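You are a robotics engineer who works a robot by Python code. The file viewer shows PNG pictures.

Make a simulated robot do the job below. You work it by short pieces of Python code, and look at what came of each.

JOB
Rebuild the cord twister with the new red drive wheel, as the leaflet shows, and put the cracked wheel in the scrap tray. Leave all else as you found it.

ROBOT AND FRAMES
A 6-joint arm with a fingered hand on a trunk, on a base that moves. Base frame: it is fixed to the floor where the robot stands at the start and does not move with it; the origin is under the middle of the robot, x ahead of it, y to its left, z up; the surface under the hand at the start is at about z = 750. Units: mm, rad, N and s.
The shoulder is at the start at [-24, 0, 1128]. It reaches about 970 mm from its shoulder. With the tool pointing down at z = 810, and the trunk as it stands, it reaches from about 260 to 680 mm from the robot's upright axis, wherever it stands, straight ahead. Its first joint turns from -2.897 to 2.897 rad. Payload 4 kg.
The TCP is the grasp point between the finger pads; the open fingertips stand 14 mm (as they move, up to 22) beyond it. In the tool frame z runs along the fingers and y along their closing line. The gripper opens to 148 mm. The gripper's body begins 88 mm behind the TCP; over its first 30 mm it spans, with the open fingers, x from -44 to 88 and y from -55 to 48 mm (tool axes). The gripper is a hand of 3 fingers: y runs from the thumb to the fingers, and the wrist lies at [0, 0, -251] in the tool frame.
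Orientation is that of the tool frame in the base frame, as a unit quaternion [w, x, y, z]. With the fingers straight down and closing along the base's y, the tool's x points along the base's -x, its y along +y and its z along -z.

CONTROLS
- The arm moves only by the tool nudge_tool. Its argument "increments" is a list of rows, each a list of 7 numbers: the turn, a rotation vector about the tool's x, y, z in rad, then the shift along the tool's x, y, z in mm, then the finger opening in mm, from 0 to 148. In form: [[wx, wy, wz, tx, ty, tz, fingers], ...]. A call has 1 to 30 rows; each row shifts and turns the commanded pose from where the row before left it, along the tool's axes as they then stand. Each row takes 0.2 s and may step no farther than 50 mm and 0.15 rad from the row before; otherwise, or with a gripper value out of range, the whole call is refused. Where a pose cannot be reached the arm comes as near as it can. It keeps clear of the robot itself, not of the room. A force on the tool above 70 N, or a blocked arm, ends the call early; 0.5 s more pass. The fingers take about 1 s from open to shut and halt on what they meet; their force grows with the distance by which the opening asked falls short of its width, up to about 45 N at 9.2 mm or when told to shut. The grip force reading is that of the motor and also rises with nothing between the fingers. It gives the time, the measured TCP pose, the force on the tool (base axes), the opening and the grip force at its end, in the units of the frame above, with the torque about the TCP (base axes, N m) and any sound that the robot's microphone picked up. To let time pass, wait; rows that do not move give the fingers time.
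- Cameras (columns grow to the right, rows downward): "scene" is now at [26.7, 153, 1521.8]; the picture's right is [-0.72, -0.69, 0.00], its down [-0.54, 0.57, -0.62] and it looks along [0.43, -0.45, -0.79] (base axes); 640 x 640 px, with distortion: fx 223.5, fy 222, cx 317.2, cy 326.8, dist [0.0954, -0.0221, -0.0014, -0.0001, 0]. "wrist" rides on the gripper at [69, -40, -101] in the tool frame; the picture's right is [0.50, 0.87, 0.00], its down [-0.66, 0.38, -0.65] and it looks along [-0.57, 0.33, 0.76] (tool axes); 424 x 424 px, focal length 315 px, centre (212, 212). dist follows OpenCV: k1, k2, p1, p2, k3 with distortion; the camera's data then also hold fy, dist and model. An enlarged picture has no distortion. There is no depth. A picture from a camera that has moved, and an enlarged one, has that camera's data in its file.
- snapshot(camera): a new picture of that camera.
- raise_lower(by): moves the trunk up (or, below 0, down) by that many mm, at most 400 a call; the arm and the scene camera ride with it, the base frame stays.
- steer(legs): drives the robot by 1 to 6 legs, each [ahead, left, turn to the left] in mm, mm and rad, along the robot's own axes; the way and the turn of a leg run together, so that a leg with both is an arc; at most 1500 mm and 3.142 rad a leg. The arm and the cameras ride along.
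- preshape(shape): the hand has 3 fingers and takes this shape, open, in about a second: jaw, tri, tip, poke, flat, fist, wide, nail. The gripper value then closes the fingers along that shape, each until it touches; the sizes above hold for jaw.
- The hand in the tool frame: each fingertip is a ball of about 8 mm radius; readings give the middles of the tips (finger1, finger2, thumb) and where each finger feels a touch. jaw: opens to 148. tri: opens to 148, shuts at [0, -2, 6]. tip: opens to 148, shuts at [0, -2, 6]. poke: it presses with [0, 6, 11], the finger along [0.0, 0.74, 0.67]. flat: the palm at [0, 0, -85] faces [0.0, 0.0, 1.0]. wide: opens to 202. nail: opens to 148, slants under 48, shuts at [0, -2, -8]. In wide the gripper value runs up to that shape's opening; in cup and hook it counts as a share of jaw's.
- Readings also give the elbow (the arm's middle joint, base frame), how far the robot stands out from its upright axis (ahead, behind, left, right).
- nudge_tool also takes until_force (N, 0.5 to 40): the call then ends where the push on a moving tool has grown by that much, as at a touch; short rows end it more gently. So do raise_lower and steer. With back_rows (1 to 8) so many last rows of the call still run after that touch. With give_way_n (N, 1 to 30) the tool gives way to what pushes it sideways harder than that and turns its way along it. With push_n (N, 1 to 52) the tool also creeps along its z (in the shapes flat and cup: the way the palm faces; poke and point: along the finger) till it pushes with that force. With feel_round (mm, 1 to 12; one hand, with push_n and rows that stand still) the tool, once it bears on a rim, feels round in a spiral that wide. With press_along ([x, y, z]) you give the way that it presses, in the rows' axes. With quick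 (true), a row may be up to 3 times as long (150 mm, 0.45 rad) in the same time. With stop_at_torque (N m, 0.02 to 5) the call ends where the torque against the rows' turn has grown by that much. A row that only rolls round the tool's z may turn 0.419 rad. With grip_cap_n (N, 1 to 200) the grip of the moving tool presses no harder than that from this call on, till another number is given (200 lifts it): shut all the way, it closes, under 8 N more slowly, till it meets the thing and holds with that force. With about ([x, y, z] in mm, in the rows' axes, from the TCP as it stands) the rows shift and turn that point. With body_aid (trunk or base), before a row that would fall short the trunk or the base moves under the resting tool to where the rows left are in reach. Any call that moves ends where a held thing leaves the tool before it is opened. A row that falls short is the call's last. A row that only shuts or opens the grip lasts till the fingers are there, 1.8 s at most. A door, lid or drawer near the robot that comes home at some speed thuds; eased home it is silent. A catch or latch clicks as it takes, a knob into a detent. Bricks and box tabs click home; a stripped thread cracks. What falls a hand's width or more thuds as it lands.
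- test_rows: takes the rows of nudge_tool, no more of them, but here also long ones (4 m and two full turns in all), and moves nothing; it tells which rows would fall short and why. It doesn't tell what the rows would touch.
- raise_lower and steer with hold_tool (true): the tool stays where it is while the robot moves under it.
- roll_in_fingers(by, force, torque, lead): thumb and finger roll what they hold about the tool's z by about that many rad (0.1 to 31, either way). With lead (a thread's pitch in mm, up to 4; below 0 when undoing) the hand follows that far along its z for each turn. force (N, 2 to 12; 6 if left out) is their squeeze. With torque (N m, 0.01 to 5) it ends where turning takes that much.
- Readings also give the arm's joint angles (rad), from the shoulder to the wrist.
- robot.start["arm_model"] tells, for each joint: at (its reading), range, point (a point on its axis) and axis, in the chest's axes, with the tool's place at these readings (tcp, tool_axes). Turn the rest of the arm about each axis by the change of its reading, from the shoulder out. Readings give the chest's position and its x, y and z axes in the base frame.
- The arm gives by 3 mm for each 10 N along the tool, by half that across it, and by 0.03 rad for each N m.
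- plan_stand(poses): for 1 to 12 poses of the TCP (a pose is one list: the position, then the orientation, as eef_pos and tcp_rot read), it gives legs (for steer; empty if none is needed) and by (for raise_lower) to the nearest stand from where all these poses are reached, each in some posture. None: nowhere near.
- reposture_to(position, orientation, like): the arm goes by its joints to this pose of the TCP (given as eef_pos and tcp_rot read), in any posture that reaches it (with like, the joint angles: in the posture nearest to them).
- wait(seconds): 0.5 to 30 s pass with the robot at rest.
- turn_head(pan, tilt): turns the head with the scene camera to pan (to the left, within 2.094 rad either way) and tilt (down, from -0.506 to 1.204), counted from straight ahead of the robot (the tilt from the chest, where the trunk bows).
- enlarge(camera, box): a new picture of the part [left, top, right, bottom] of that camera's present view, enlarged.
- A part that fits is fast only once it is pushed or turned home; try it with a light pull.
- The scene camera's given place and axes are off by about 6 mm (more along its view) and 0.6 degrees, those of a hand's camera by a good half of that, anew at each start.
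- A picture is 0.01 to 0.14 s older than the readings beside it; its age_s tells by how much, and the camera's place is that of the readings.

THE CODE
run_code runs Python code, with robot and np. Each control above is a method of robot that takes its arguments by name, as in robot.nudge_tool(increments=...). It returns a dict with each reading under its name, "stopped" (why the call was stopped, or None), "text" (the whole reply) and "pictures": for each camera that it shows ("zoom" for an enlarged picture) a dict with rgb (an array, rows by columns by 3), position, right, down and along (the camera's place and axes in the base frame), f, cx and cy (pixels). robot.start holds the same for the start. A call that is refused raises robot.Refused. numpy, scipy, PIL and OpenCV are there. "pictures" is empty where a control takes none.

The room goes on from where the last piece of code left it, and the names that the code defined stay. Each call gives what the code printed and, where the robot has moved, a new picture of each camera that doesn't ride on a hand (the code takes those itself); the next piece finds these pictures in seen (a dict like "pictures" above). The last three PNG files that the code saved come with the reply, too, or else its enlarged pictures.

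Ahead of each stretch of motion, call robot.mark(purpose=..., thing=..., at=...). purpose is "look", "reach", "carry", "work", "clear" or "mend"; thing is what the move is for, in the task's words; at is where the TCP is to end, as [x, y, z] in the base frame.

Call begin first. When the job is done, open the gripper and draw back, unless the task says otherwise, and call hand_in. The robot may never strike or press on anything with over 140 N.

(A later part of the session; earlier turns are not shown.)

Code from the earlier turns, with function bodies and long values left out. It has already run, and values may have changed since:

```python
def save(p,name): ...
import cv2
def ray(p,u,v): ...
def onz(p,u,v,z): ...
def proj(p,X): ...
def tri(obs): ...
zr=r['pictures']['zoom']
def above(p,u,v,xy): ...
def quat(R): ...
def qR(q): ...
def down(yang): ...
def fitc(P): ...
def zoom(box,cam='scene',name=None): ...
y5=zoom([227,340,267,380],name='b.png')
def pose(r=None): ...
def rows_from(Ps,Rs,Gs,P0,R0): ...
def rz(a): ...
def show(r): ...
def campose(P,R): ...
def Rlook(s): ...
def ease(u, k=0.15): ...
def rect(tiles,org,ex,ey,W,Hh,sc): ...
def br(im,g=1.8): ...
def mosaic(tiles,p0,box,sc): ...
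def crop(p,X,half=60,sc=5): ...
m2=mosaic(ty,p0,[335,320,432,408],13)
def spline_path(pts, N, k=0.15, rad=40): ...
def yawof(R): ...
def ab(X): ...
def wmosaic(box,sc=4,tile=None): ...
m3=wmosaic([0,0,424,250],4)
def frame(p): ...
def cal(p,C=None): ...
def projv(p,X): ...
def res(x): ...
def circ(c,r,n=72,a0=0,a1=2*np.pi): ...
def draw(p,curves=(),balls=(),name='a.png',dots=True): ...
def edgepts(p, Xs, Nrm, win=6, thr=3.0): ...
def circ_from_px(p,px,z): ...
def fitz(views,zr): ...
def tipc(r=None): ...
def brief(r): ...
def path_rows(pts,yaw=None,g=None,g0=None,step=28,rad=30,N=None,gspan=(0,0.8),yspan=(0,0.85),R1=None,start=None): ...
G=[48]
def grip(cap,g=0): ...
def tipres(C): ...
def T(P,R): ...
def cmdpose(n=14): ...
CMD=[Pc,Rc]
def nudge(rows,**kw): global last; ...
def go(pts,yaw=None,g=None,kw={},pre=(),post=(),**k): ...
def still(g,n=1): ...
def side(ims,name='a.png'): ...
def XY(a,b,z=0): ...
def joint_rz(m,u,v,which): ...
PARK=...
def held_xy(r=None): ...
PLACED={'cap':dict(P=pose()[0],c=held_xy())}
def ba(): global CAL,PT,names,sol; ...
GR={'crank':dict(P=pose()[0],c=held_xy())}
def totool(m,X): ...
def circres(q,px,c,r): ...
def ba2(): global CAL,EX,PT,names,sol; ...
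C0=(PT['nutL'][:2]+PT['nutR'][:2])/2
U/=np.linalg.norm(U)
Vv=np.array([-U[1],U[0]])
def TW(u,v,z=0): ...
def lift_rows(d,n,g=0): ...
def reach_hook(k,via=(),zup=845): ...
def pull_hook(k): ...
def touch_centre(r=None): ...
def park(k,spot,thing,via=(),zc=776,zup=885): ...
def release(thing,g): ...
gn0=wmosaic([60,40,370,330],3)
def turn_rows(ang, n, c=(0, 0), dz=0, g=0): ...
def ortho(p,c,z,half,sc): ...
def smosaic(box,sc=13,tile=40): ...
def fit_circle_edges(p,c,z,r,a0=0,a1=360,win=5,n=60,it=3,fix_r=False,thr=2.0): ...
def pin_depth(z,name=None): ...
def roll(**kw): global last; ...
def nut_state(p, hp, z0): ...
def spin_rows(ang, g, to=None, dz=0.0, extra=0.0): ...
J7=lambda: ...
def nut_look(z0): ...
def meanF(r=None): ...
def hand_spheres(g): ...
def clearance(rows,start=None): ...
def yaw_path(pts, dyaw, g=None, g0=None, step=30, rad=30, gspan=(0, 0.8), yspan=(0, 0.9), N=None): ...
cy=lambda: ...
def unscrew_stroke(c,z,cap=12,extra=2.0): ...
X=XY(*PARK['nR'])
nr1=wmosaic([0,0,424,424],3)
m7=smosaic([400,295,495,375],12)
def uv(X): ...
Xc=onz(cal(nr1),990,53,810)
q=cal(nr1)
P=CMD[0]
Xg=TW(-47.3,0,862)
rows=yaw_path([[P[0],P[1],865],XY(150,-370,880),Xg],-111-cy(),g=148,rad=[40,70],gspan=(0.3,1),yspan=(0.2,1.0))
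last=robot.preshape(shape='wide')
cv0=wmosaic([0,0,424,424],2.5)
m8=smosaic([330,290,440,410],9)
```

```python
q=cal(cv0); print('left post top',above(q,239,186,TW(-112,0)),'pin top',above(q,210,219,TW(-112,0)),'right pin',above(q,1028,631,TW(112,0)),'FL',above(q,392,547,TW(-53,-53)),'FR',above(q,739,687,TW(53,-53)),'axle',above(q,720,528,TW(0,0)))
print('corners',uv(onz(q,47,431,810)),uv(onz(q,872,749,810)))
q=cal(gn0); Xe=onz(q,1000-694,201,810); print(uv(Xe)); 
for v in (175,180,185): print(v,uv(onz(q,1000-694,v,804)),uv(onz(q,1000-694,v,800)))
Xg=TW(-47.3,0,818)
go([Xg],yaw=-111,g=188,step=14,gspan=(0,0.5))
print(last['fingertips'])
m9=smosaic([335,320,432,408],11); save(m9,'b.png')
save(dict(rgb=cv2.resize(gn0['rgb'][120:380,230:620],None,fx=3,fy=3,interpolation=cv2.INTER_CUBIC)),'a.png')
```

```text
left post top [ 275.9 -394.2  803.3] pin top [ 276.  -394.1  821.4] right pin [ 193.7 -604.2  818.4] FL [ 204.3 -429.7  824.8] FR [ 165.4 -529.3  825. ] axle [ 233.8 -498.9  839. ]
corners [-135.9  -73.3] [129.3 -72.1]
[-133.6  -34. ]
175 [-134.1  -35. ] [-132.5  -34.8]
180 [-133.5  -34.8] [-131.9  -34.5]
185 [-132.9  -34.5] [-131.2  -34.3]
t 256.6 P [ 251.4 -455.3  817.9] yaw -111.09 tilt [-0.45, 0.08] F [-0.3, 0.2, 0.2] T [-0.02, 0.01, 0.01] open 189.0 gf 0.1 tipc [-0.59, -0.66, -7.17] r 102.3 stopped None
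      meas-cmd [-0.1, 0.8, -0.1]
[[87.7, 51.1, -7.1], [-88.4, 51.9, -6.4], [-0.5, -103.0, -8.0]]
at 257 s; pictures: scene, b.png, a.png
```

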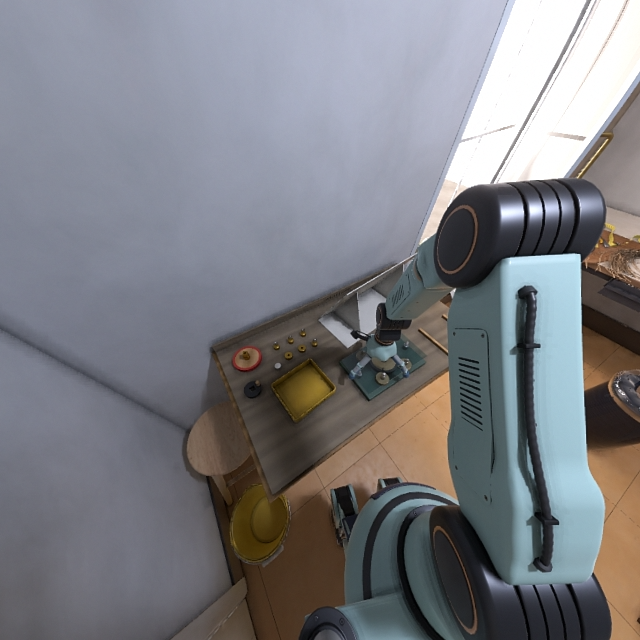

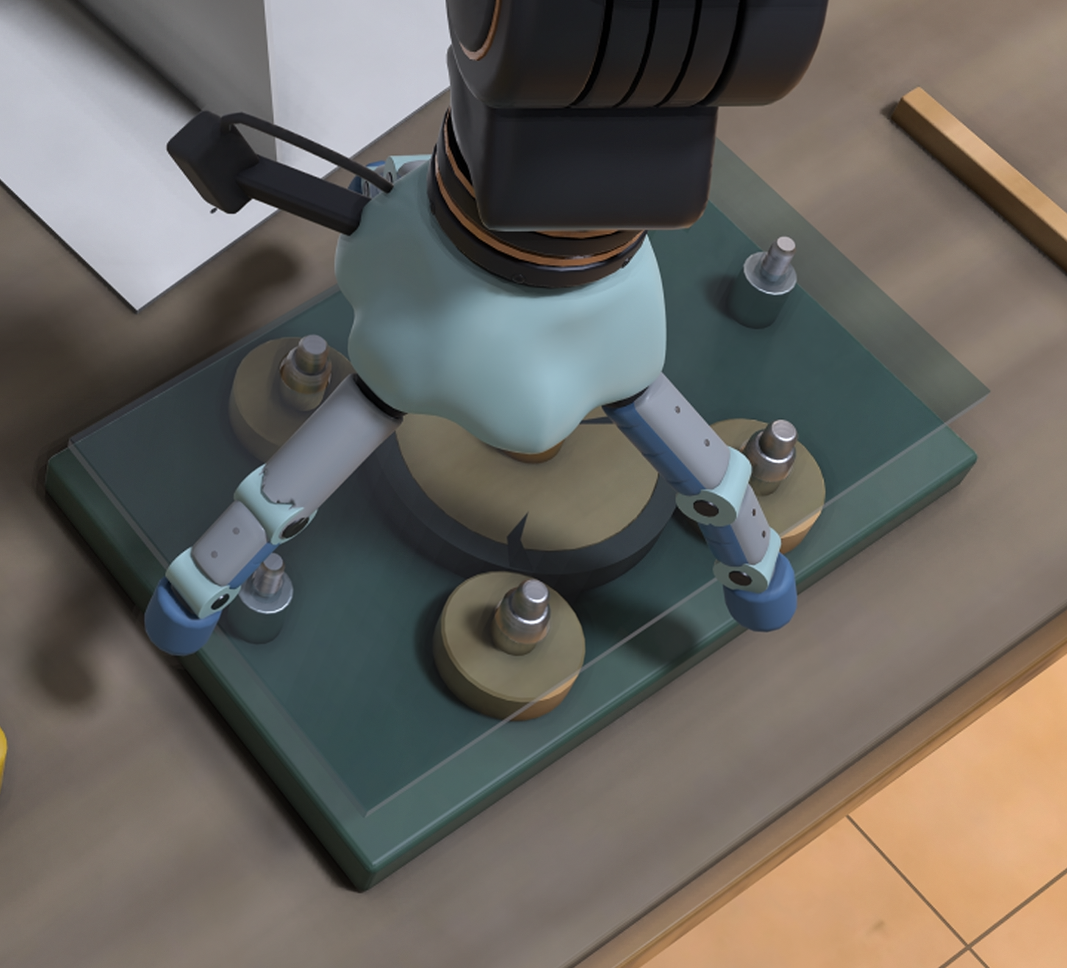

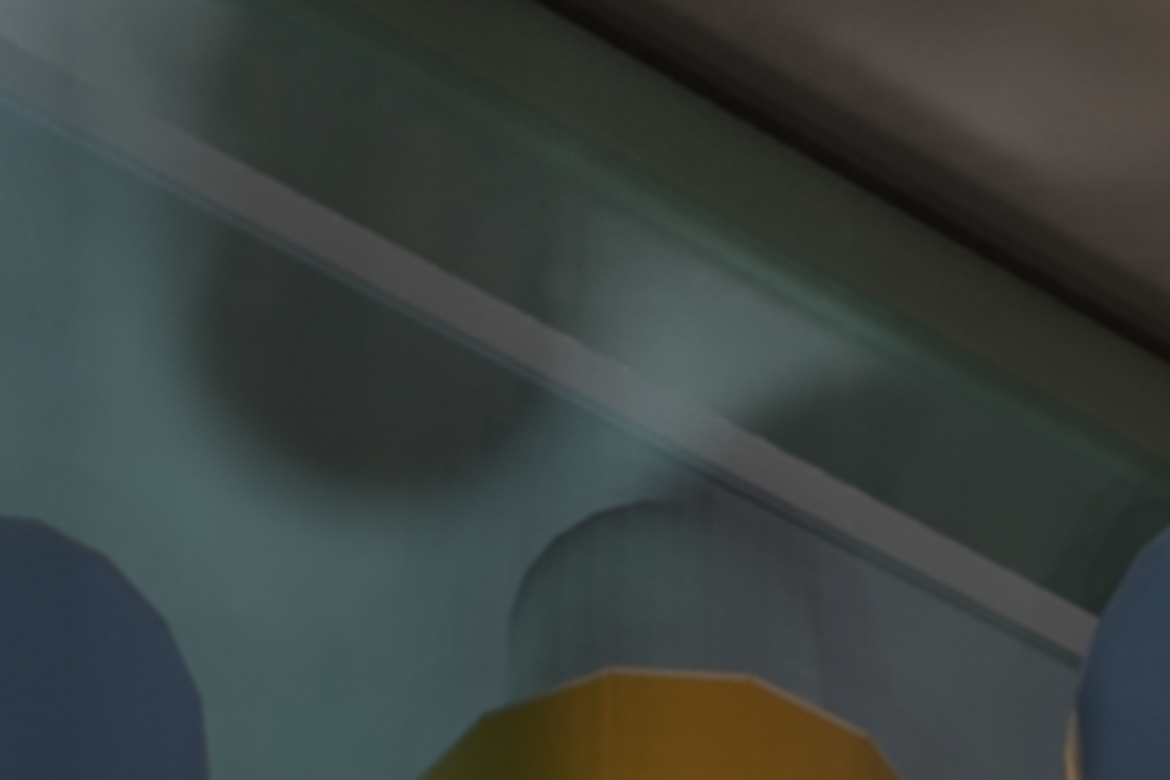

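```python
go([TW(-47.3,0,804.3)],yaw=-111,g=186,N=3)
nudge(still(150,1)+still(150,3),grip_cap_n=22)
print(last['fingertips'])
cv1=wmosaic([0,0,424,424],2.5); save(cv1,'a.png')
m10=smosaic([335,320,432,408],11); save(m10,'b.png')
```

```text
t 257.5 P [ 251.6 -455.3  803.8] yaw -111.09 tilt [-0.45, 0.08] F [-0.5, 0.8, -0.6] T [0.04, -0.06, -0.02] open 185.3 gf 0.0 tipc [-0.01, -0.81, -6.43] r 101.4 stopped None
      meas-cmd [0.1, 0.8, -0.5]
t 259.1 P [ 252.  -453.8  805.8] yaw -110.87 tilt [-0.27, -0.18] F [3.8, 6.4, 5.3] T [-0.1, -0.01, 0.05] open 168.6 gf 22.3 tipc [0.35, 0.6, -0.2] r 90.9 stopped None
     mean force: [1.43, 3.4, 3.99]
     touch: [[75.0, 42.6, -4.0], [-75.2, 43.1, -3.7], [0.1, -84.0, -4.0]]
      meas-cmd [0.5, 2.3, 1.5]
[[80.8, 42.9, -1.5], [-80.0, 43.1, 0.1], [0.6, -90.3, 0.8]]
at 259 s; pictures: scene, a.png, b.png
```

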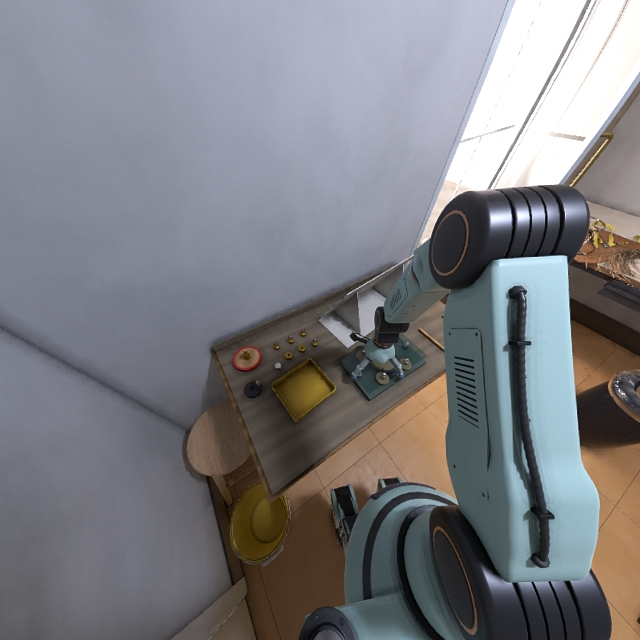

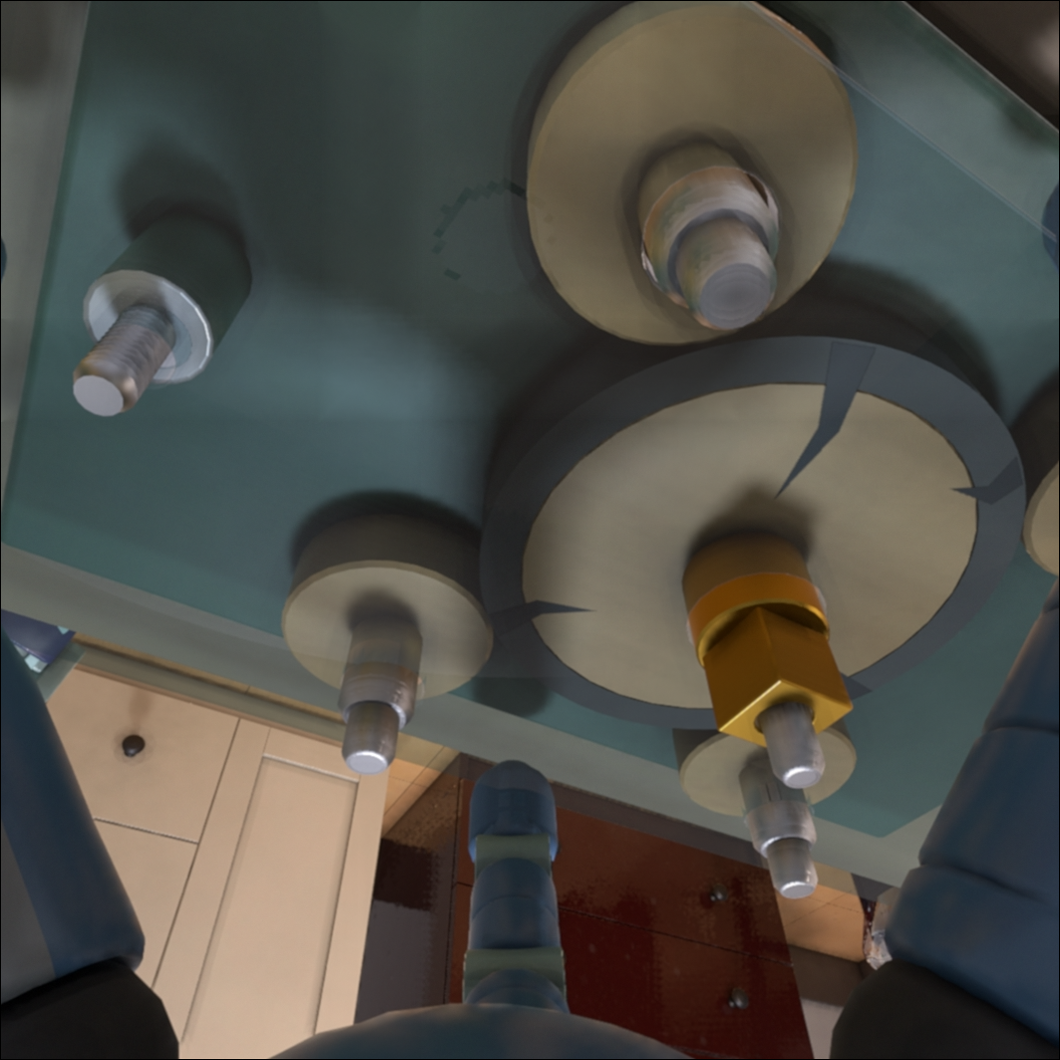

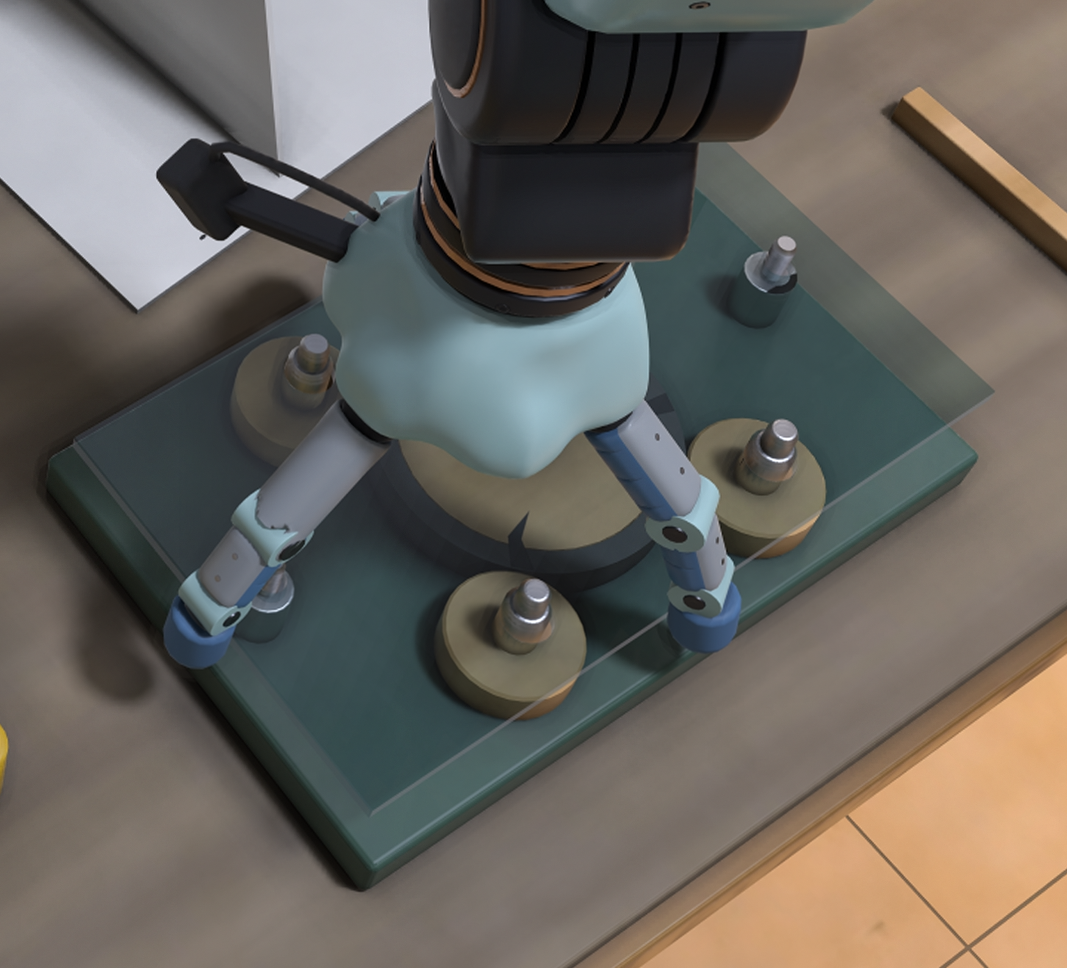

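```python
robot.mark(purpose="carry",thing="clear cover",at=TW(258,-35,775).tolist())
U3=np.array([*U,0]);V3=np.array([*Vv,0])
go([CMD[0]-3.0*U3+[0,0,2],CMD[0]-3.3*U3+[0,0,5.5]],yaw=-111,N=4,rad=1,post=still(150,2))
print(last['fingertips'])
cv2_=wmosaic([0,0,424,424],2.5); save(cv2_,'a.png')
m11=smosaic([335,320,432,408],11); save(m11,'b.png')
```

```text
t 260.4 P [ 252.3 -450.1  807.6] yaw -110.73 tilt [-0.47, -0.03] F [2.9, 4.8, -2.9] T [0.02, 0.01, 0.03] open 167.5 gf 21.8 tipc [-0.03, 3.15, -0.13] r 89.5 stopped None
     mean force: [1.81, 4.64, -3.18]
     touch: [[74.9, 43.3, -2.2], [-75.1, 43.5, -1.2], [-0.2, -82.2, -1.6]]
      meas-cmd [-0.4, 2.9, -2.2]
[[79.6, 43.9, -1.8], [-79.4, 44.4, -0.2], [-0.7, -86.3, 1.6]]
at 260 s; pictures: scene, a.png, b.png
```

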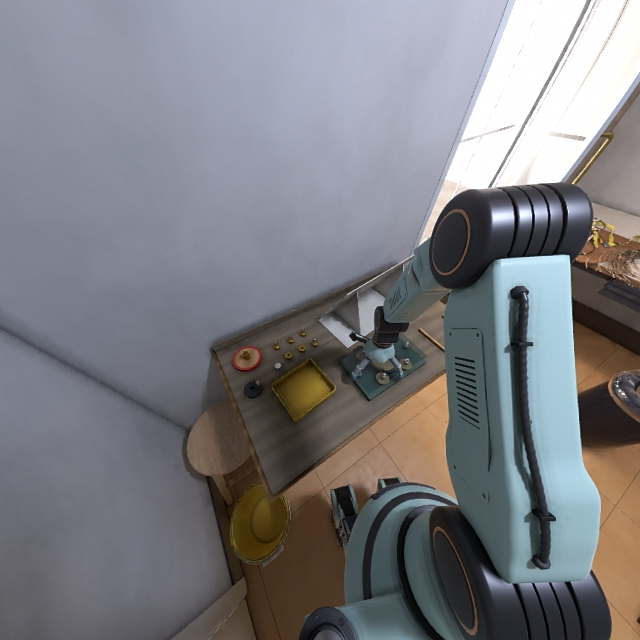

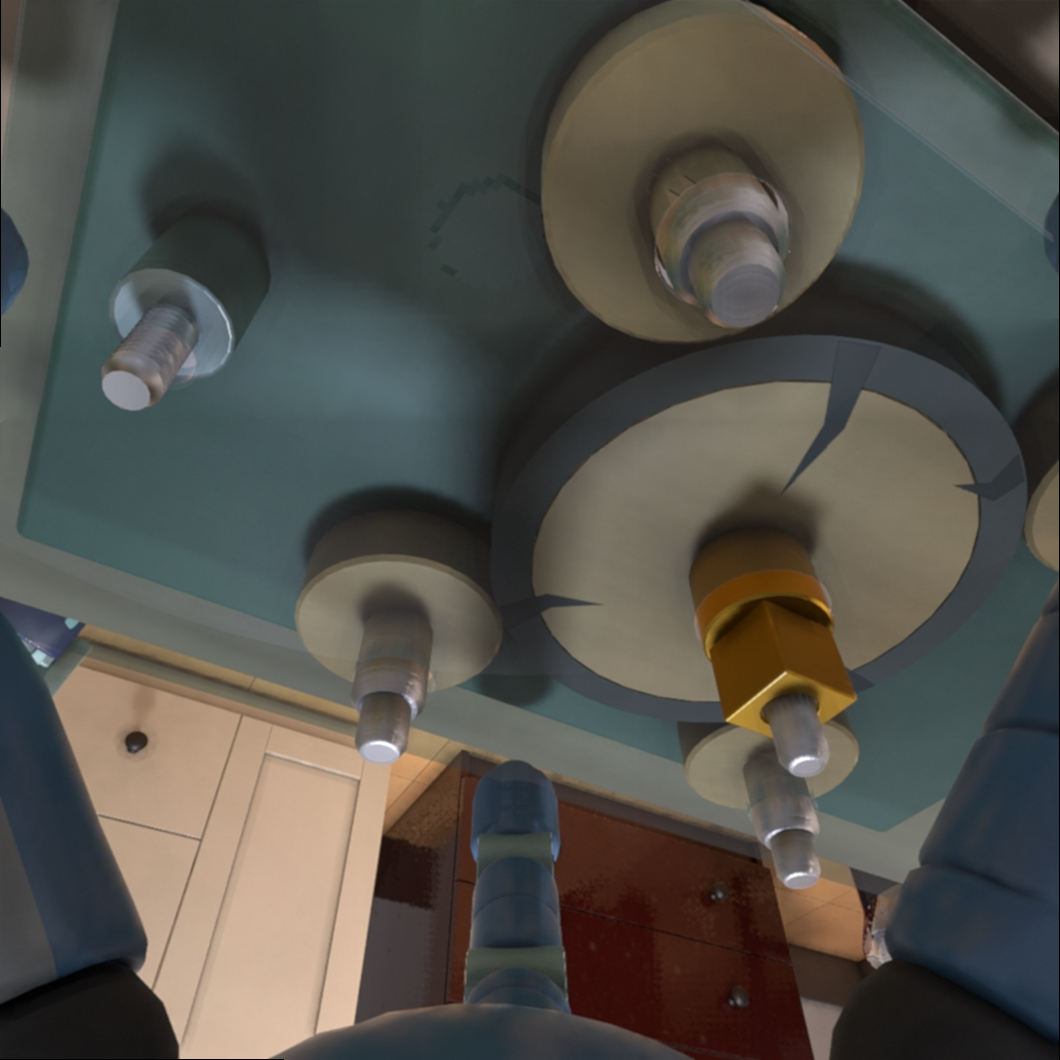

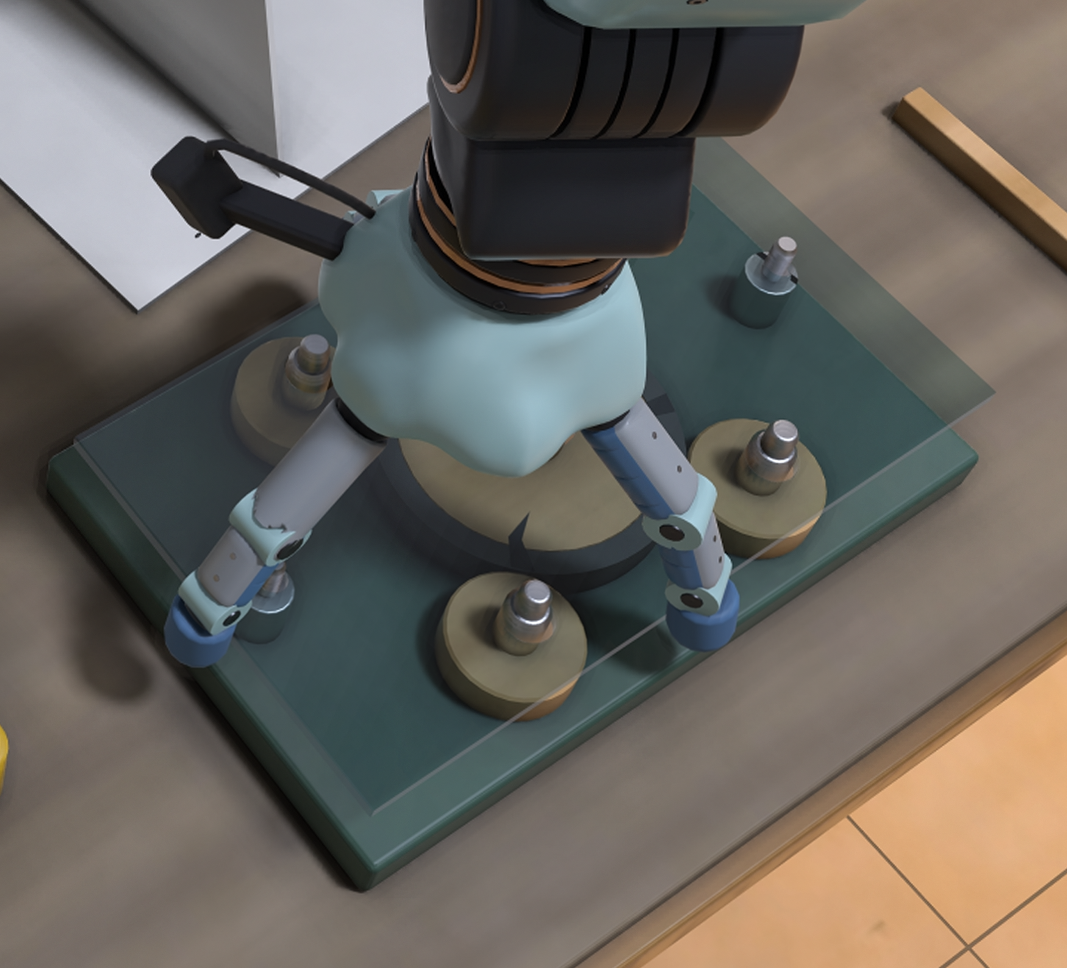

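```python
robot.mark(purpose="mend",thing="clear cover",at=(CMD[0]-3.5*U3+[0,0,-4]).tolist())
go([CMD[0]-3.5*U3+[0,0,-4]],yaw=-111,N=3,post=still(150,3))
print(last['fingertips'], uv(pose()[0]))
```

```text
t 261.7 P [ 253.8 -449.3  806.5] yaw -110.98 tilt [-0.4, -0.28] F [0.7, 0.6, 5.3] T [-0.1, 0.03, 0.04] open 168.4 gf 21.6 tipc [0.51, 4.74, 0.17] r 90.1 stopped None
     mean force: [0.4, 1.48, 4.6]
     touch: [[74.9, 44.9, -3.4], [-74.7, 44.5, -2.8], [-0.2, -80.1, -1.2]]
      meas-cmd [-0.1, 0.4, 0.7]
[[80.5, 46.3, -0.8], [-80.0, 45.3, 0.3], [-0.2, -85.4, 1.0]] [-54.4  -0.3]
at 262 s; pictures: scene
```

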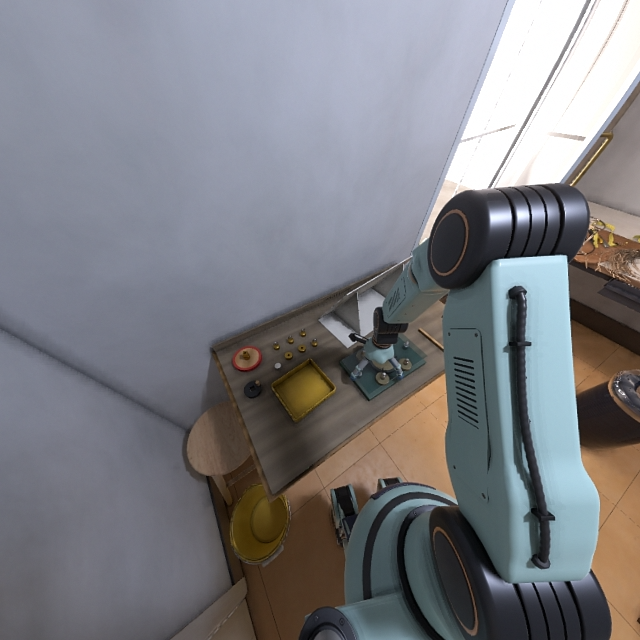

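```python
robot.mark(purpose="carry",thing="clear cover",at=TW(252,-35,775).tolist())
go([CMD[0]-0.8*U3+[0,0,4],CMD[0]-0.8*U3+[0,0,12]],yaw=-111,N=6,rad=1,post=still(150,2))
print(last['fingertips'], uv(pose()[0]))
cv3=wmosaic([0,0,424,424],2.5); save(cv3,'a.png')
m12=smosaic([335,320,432,408],11); save(m12,'b.png')
```

```text
t 263.4 P [ 255.  -449.3  818.3] yaw -110.98 tilt [-0.2, 0.15] F [0.3, 0.3, -3.0] T [0.1, -0.04, 0.01] open 169.0 gf 22.3 tipc [0.25, 4.9, 0.07] r 90.3 stopped None
     mean force: [-0.07, -0.25, -2.68]
     touch: [[75.8, 46.4, -2.0], [-75.2, 45.6, -1.3], [0.7, -80.3, -0.9]]
      meas-cmd [0.8, -0.3, 0.5]
[[80.5, 46.3, -0.8], [-79.9, 46.5, 0.0], [-0.2, -85.4, 1.0]] [-54.9   0.8]
at 263 s; pictures: scene, a.png, b.png
```

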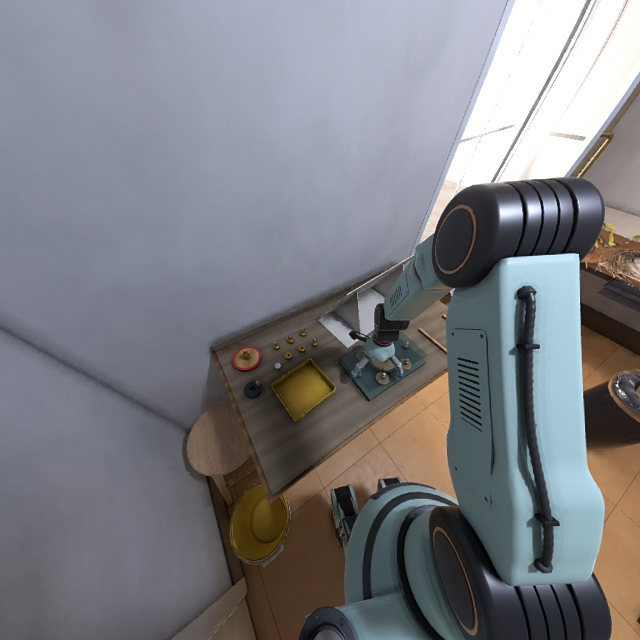

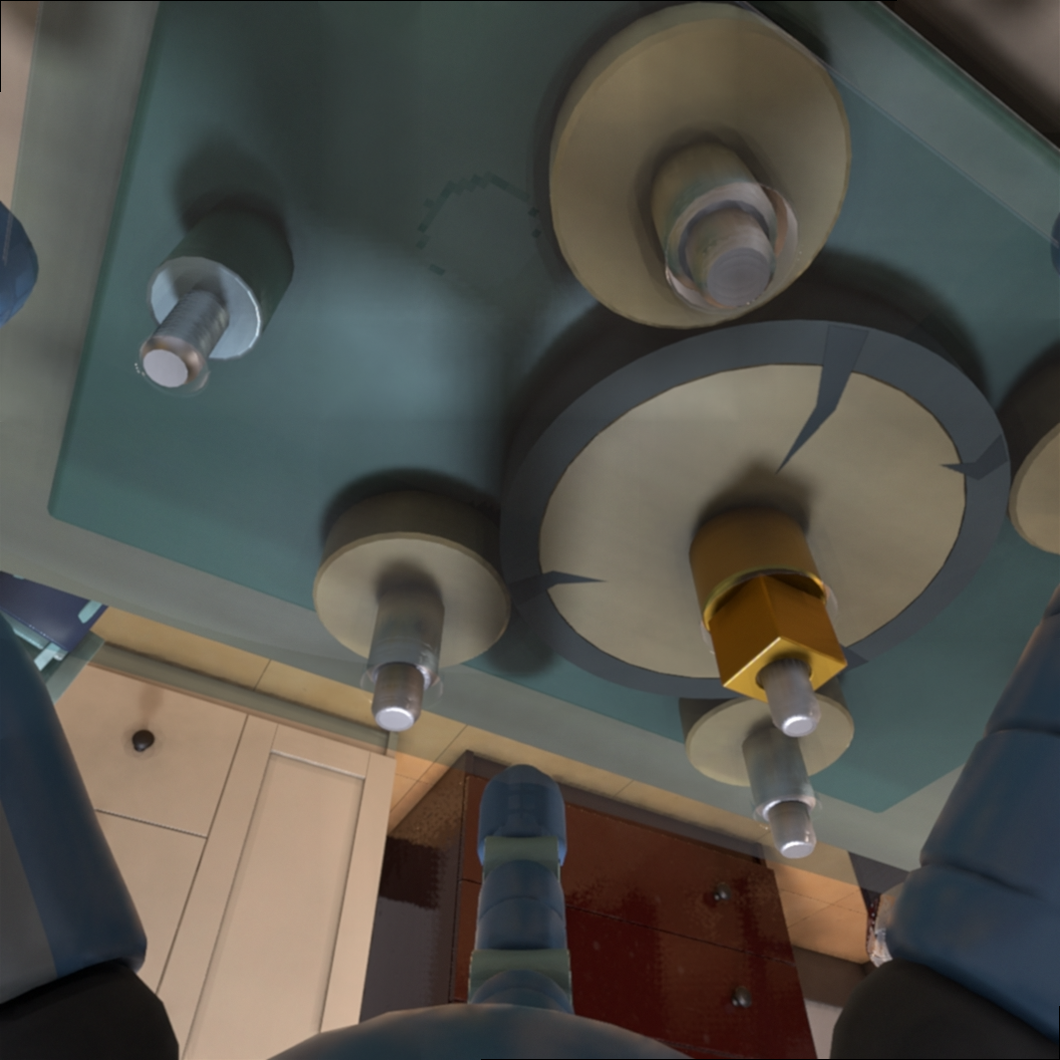

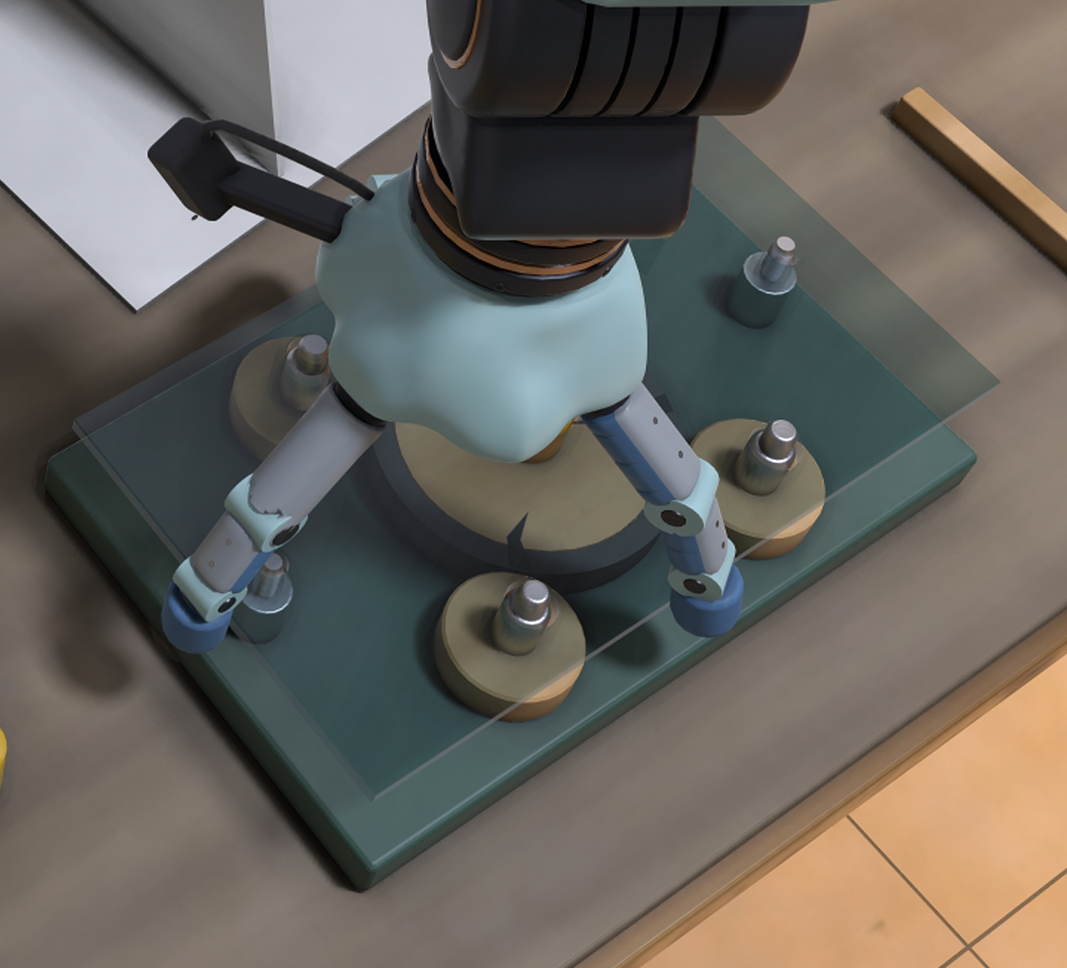

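```python
P=CMD[0].copy(); Xr=TW(252,-35,787)
rows=path_rows([[P[0],P[1],872],[Xr[0],Xr[1],862],Xr],yaw=-111,start=tuple(CMD),step=21,rad=[18,30]); print(len(rows),clearance(rows),robot.test_rows(increments=rows)['text'].split('\n')[0])
assert clearance(rows)[0]>20
nudge(rows); print(last['fingertips'])
assert not last['stopped']
nudge([[0,0,0,0,0,2,150]]*7,until_force=3.0); print(last['fingertips'])
cv4=wmosaic([0,0,424,424],2.5); save(cv4,'a.png')
m13=smosaic([385,290,495,385],10); save(m13,'b.png')
```

```text
26 (72, 5, 0) every row is in reach
t 268.9 P [ 110.3 -724.3  786.8] yaw -110.98 tilt [-0.25, -0.07] F [0.3, 0.3, -3.2] T [0.14, -0.03, -0.02] open 168.1 gf 21.9 tipc [-0.23, 3.19, 0.67] r 89.9 stopped None
     touch: [[74.9, 45.5, -0.9], [-74.6, 45.2, -0.8], [0.1, -80.1, -0.5]]
      meas-cmd [-1.3, -1.3, -0.2]
[[79.3, 45.1, 0.2], [-79.7, 45.2, 0.1], [0.2, -86.7, 1.7]]
t 270.4 P [ 111.7 -723.   780.5] yaw -110.98 tilt [-0.44, -0.5] F [0.5, 0.0, -0.8] T [-0.1, 0.08, 0.01] open 168.1 gf 22.2 tipc [0.56, 3.67, 0.53] r 90.4 stopped stopped in row 5: the force on the tool changed by as much as was asked; the commanded pose now lies on the row's line, as far along as the tool got
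     touch: [[75.0, 44.6, -1.2], [-75.7, 44.9, -0.3], [0.4, -79.4, -0.8]]
     stopped in row 5: the force on the tool changed by as much as was asked; the commanded pose now lies on the row's line, as far along as the tool got
      meas-cmd [0.9, -0.1, 0.1]
[[80.3, 46.2, -0.2], [-79.7, 45.2, 0.1], [0.2, -86.7, 1.7]]
at 270 s; pictures: scene, a.png, b.png
```

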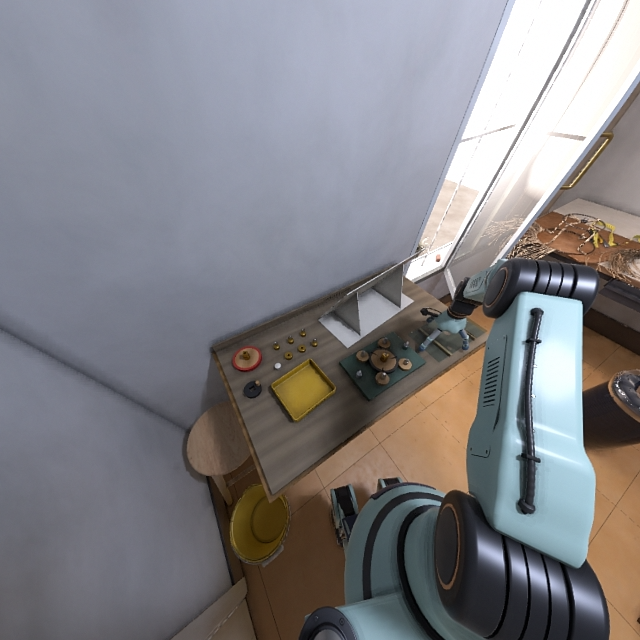

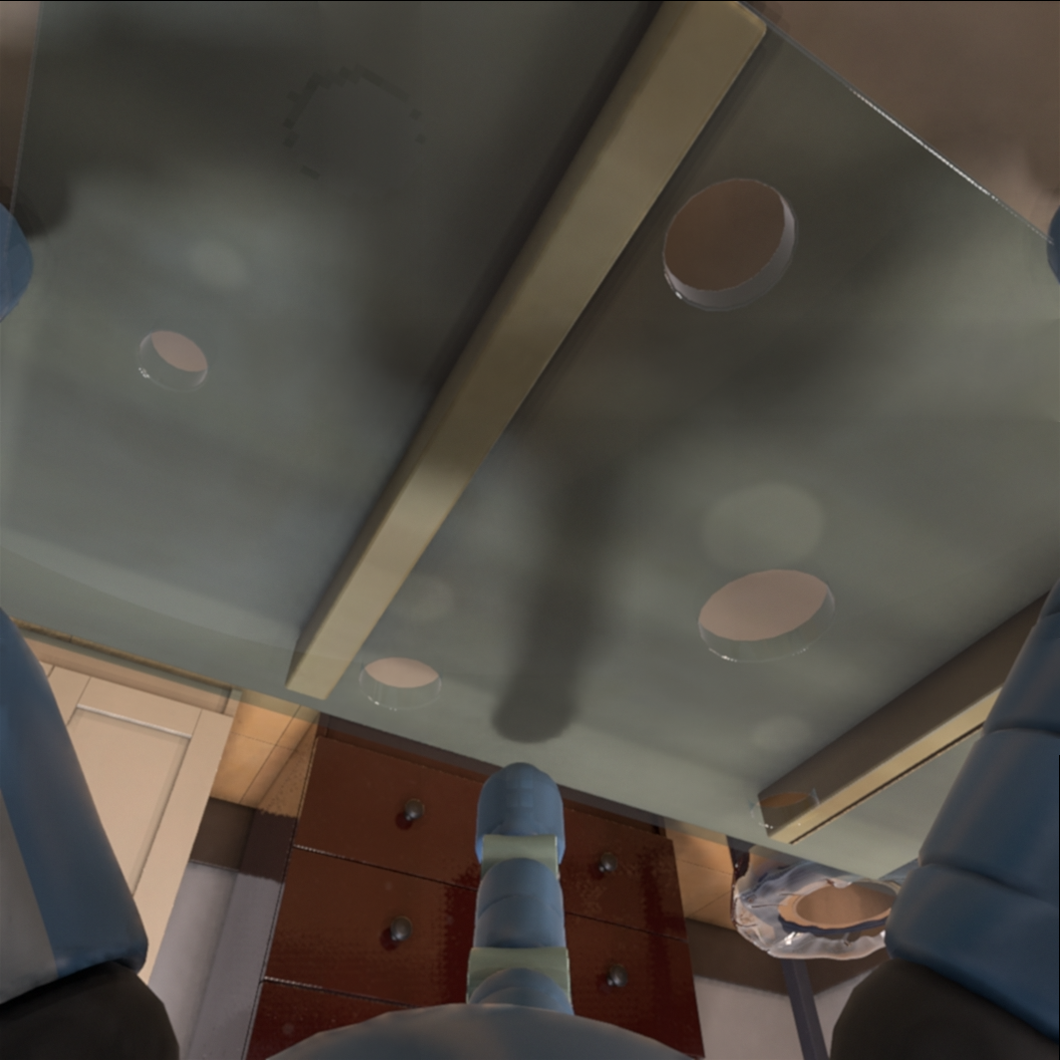

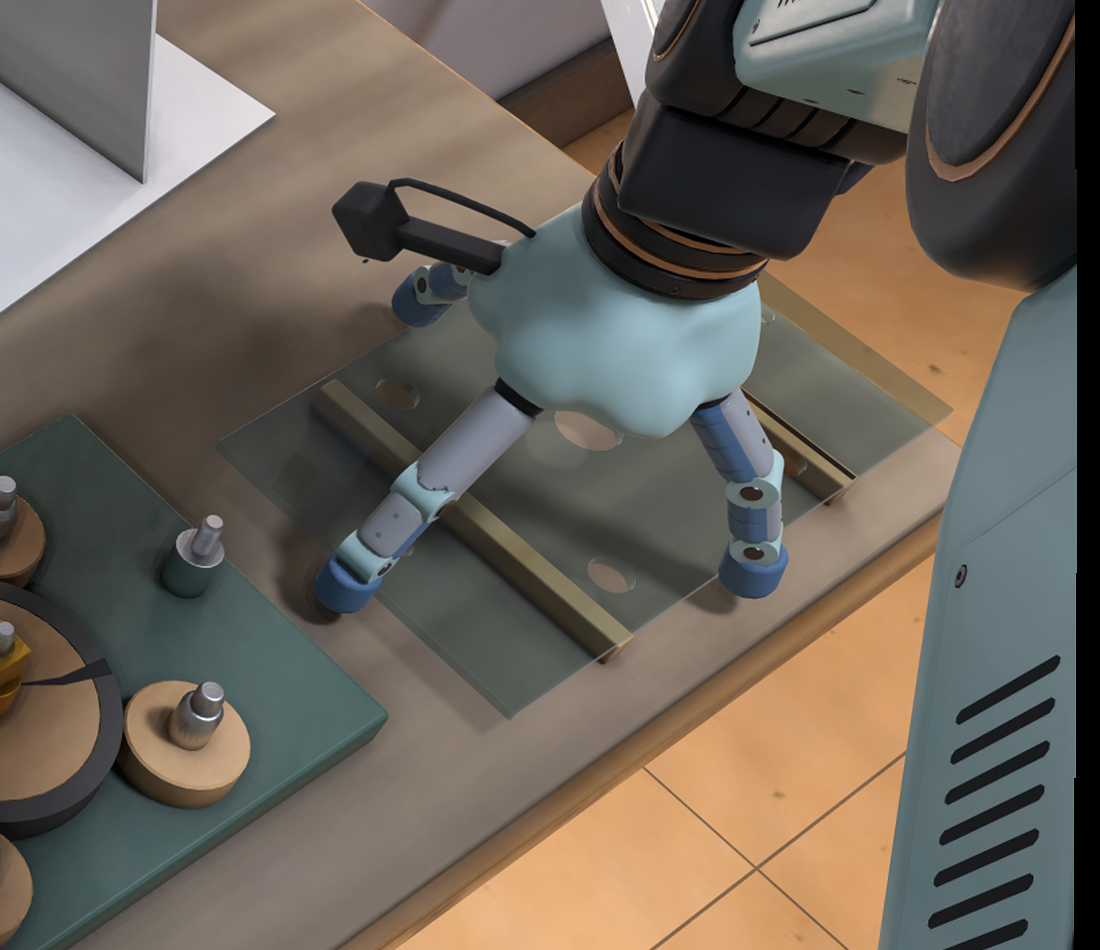

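```python
for p,px in ((y5,((252,183),(320,180),(315,234),(246,238))),(zr,((288,219),(335,219),(332,252),(282,253)))):
    sq=[onz(cal(p),u,v,808) for u,v in px]; print(np.mean(sq,0),[float(np.degrees(np.arctan2(*(sq[i-1]-sq[i])[1::-1])).round(1)%90) for i in range(4)])
PLACED['cover']=dict(P=pose()[0],cmd=CMD[0].copy())
release('clear cover',186)
cv5=wmosaic([0,0,424,424],3)
P=CMD[0].copy()
rows=path_rows([[P[0],P[1],868],[*C0,885],[*C0,860]],yaw=-111,g=42,start=tuple(CMD),step=26,rad=[45,22],gspan=(0.17,0.7)); print(len(rows),clearance(rows))
assert clearance(rows)[0]>20
robot.mark(purpose="reach",thing="cracked wheel",at=[C0[0],C0[1],811.5])
nudge(rows); print(last['fingertips'])
cw0=wmosaic([0,0,424,424],3); save(cw0,'a.png')
```

```text
[ 649.8 -215.2  808. ] [43.099999999999994, 39.8, 43.2, 40.69999999999999]
[ 649.9 -213.9  808. ] [43.900000000000006, 44.0, 46.9, 45.599999999999994]
t 271.7 P [ 111.8 -722.8  780.1] yaw -110.98 tilt [0.09, -0.13] F [-0.3, -0.1, 0.2] T [-0.01, -0.03, 0.01] open 184.8 gf 0.1 tipc [0.02, -0.41, -6.67] r 100.6 stopped None
     mean force: [-0.15, 0.29, -0.12]
      meas-cmd [1.0, 0.1, -0.3]
17 (70, 13, 0)
t 275.6 P [ 234.2 -500.9  860.5] yaw -110.98 tilt [0.09, -0.13] F [-1.1, 0.1, -0.4] T [0.01, -0.01, 0.0] open 41.5 gf 0.0 tipc [0.31, -0.46, 6.23] r 28.6 stopped None
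      meas-cmd [-0.4, -0.7, 0.5]
[[25.0, 13.9, 6.6], [-24.6, 13.5, 6.1], [-0.5, -29.0, 6.0]]
at 276 s; pictures: scene, a.png
```

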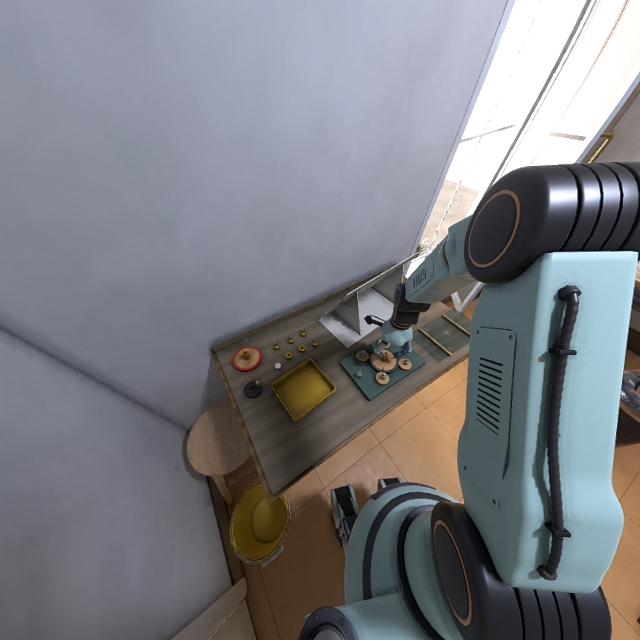

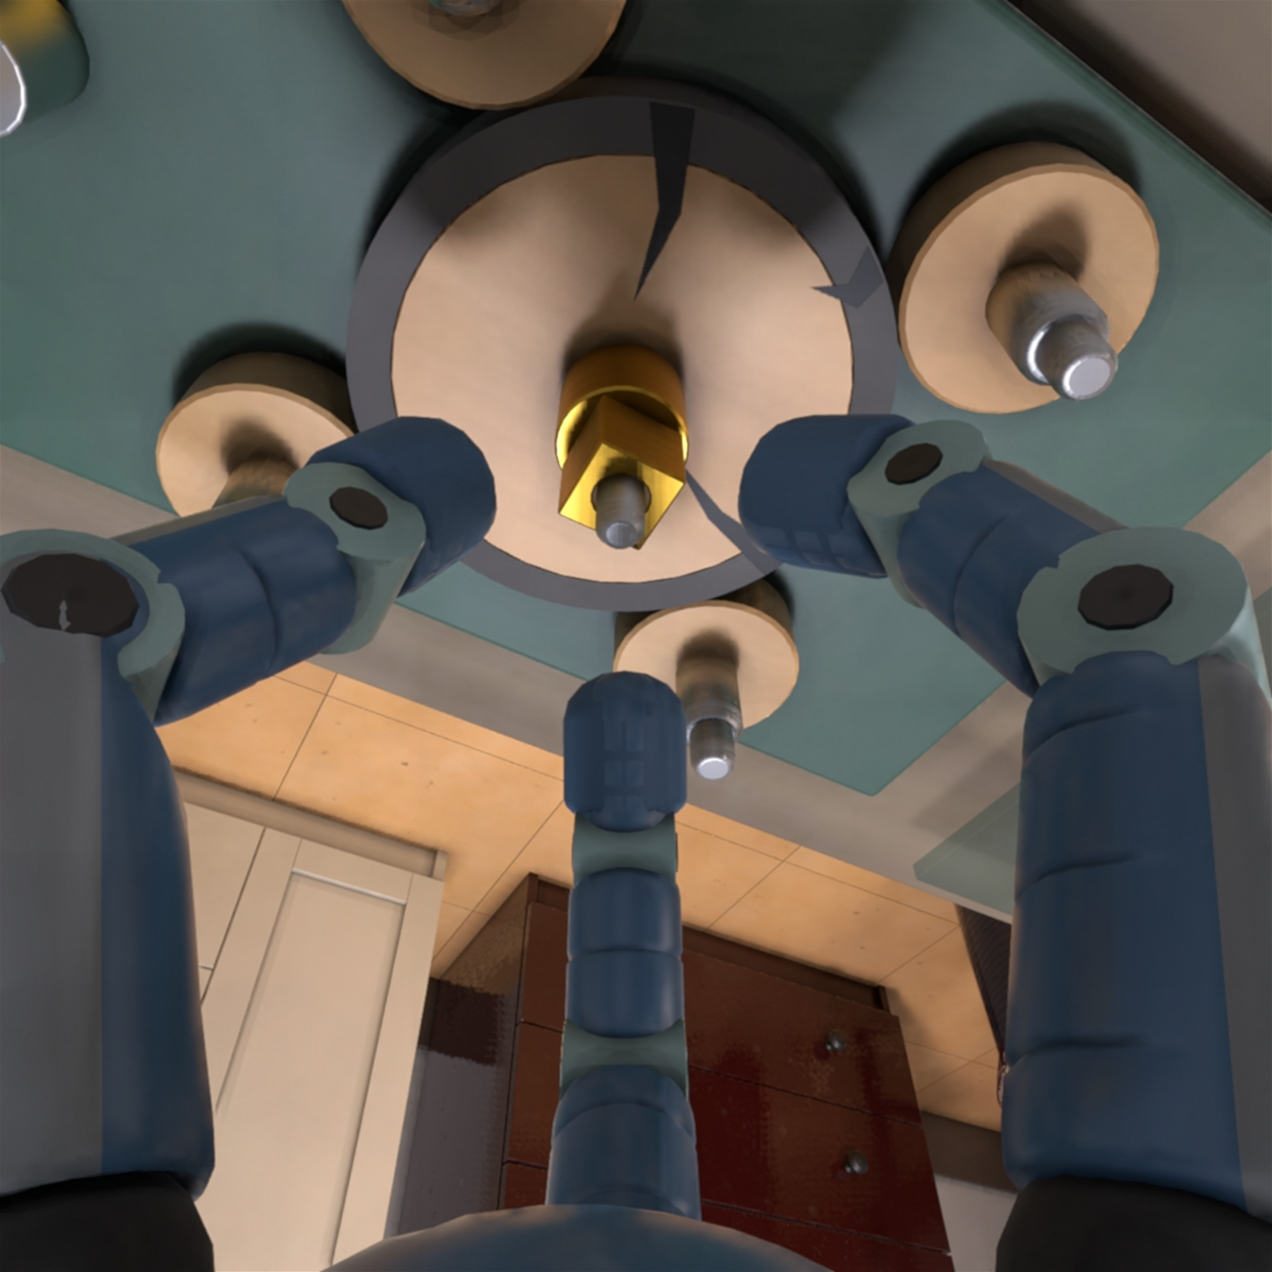

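```python
go([[*C0,812.8]],yaw=-111,g=38,step=16)
nudge(still(0,3),grip_cap_n=20)
cw1=wmosaic([0,0,424,424],3); GR['wheel']=dict(P=pose()[0],c=touch_centre()); print(GR['wheel'])
robot.mark(purpose="carry",thing="cracked wheel",at=XY(205,-212,795).tolist())
nudge(lift_rows(4,2)+lift_rows(65,13),until_force=10)
cw2=wmosaic([0,0,424,424],3); save(cw2,'a.png')
m14=smosaic([335,320,432,408],11); save(m14,'b.png')
```

```text
t 276.7 P [ 235.7 -500.4  811.6] yaw -110.98 tilt [-0.02, -0.11] F [0.3, 0.0, 0.9] T [0.0, -0.02, 0.01] open 37.6 gf 0.1 tipc [0.02, 0.22, 4.97] r 25.7 stopped None
     touch: [[22.5, 10.4, 15.0], [-22.1, 9.8, 14.7], -]
      meas-cmd [1.1, -0.2, -1.2]
t 278.2 P [ 235.4 -500.2  811.6] yaw -110.98 tilt [-0.02, -0.11] F [-1.2, -0.1, 0.0] T [0.03, 0.02, -0.04] open 20.9 gf 14.2 tipc [0.56, -1.03, 5.5] r 16.5 stopped None
     mean force: [-0.62, -0.27, 1.57]
     touch: [[9.1, 6.0, 4.7], [-10.2, 6.6, 5.8], [0.5, -12.6, 4.6]]
      meas-cmd [0.8, 0.0, -1.2]
{'P': array([ 235.4, -500.2,  811.6]), 'c': array([ 234.9, -499.3,  806.6])}
t 281.7 P [ 234.5 -501.3  881.9] yaw -110.98 tilt [0.09, -0.13] F [0.0, -0.3, -1.4] T [0.0, 0.01, -0.01] open 20.7 gf 20.2 tipc [-0.16, -1.4, 4.97] r 16.1 stopped None
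     touch: [[8.7, 6.3, 5.5], [-10.2, 6.3, 4.0], [0.4, -12.8, 5.1]]
      meas-cmd [0.1, -0.8, -0.3]
at 282 s; pictures: scene, a.png, b.png
```

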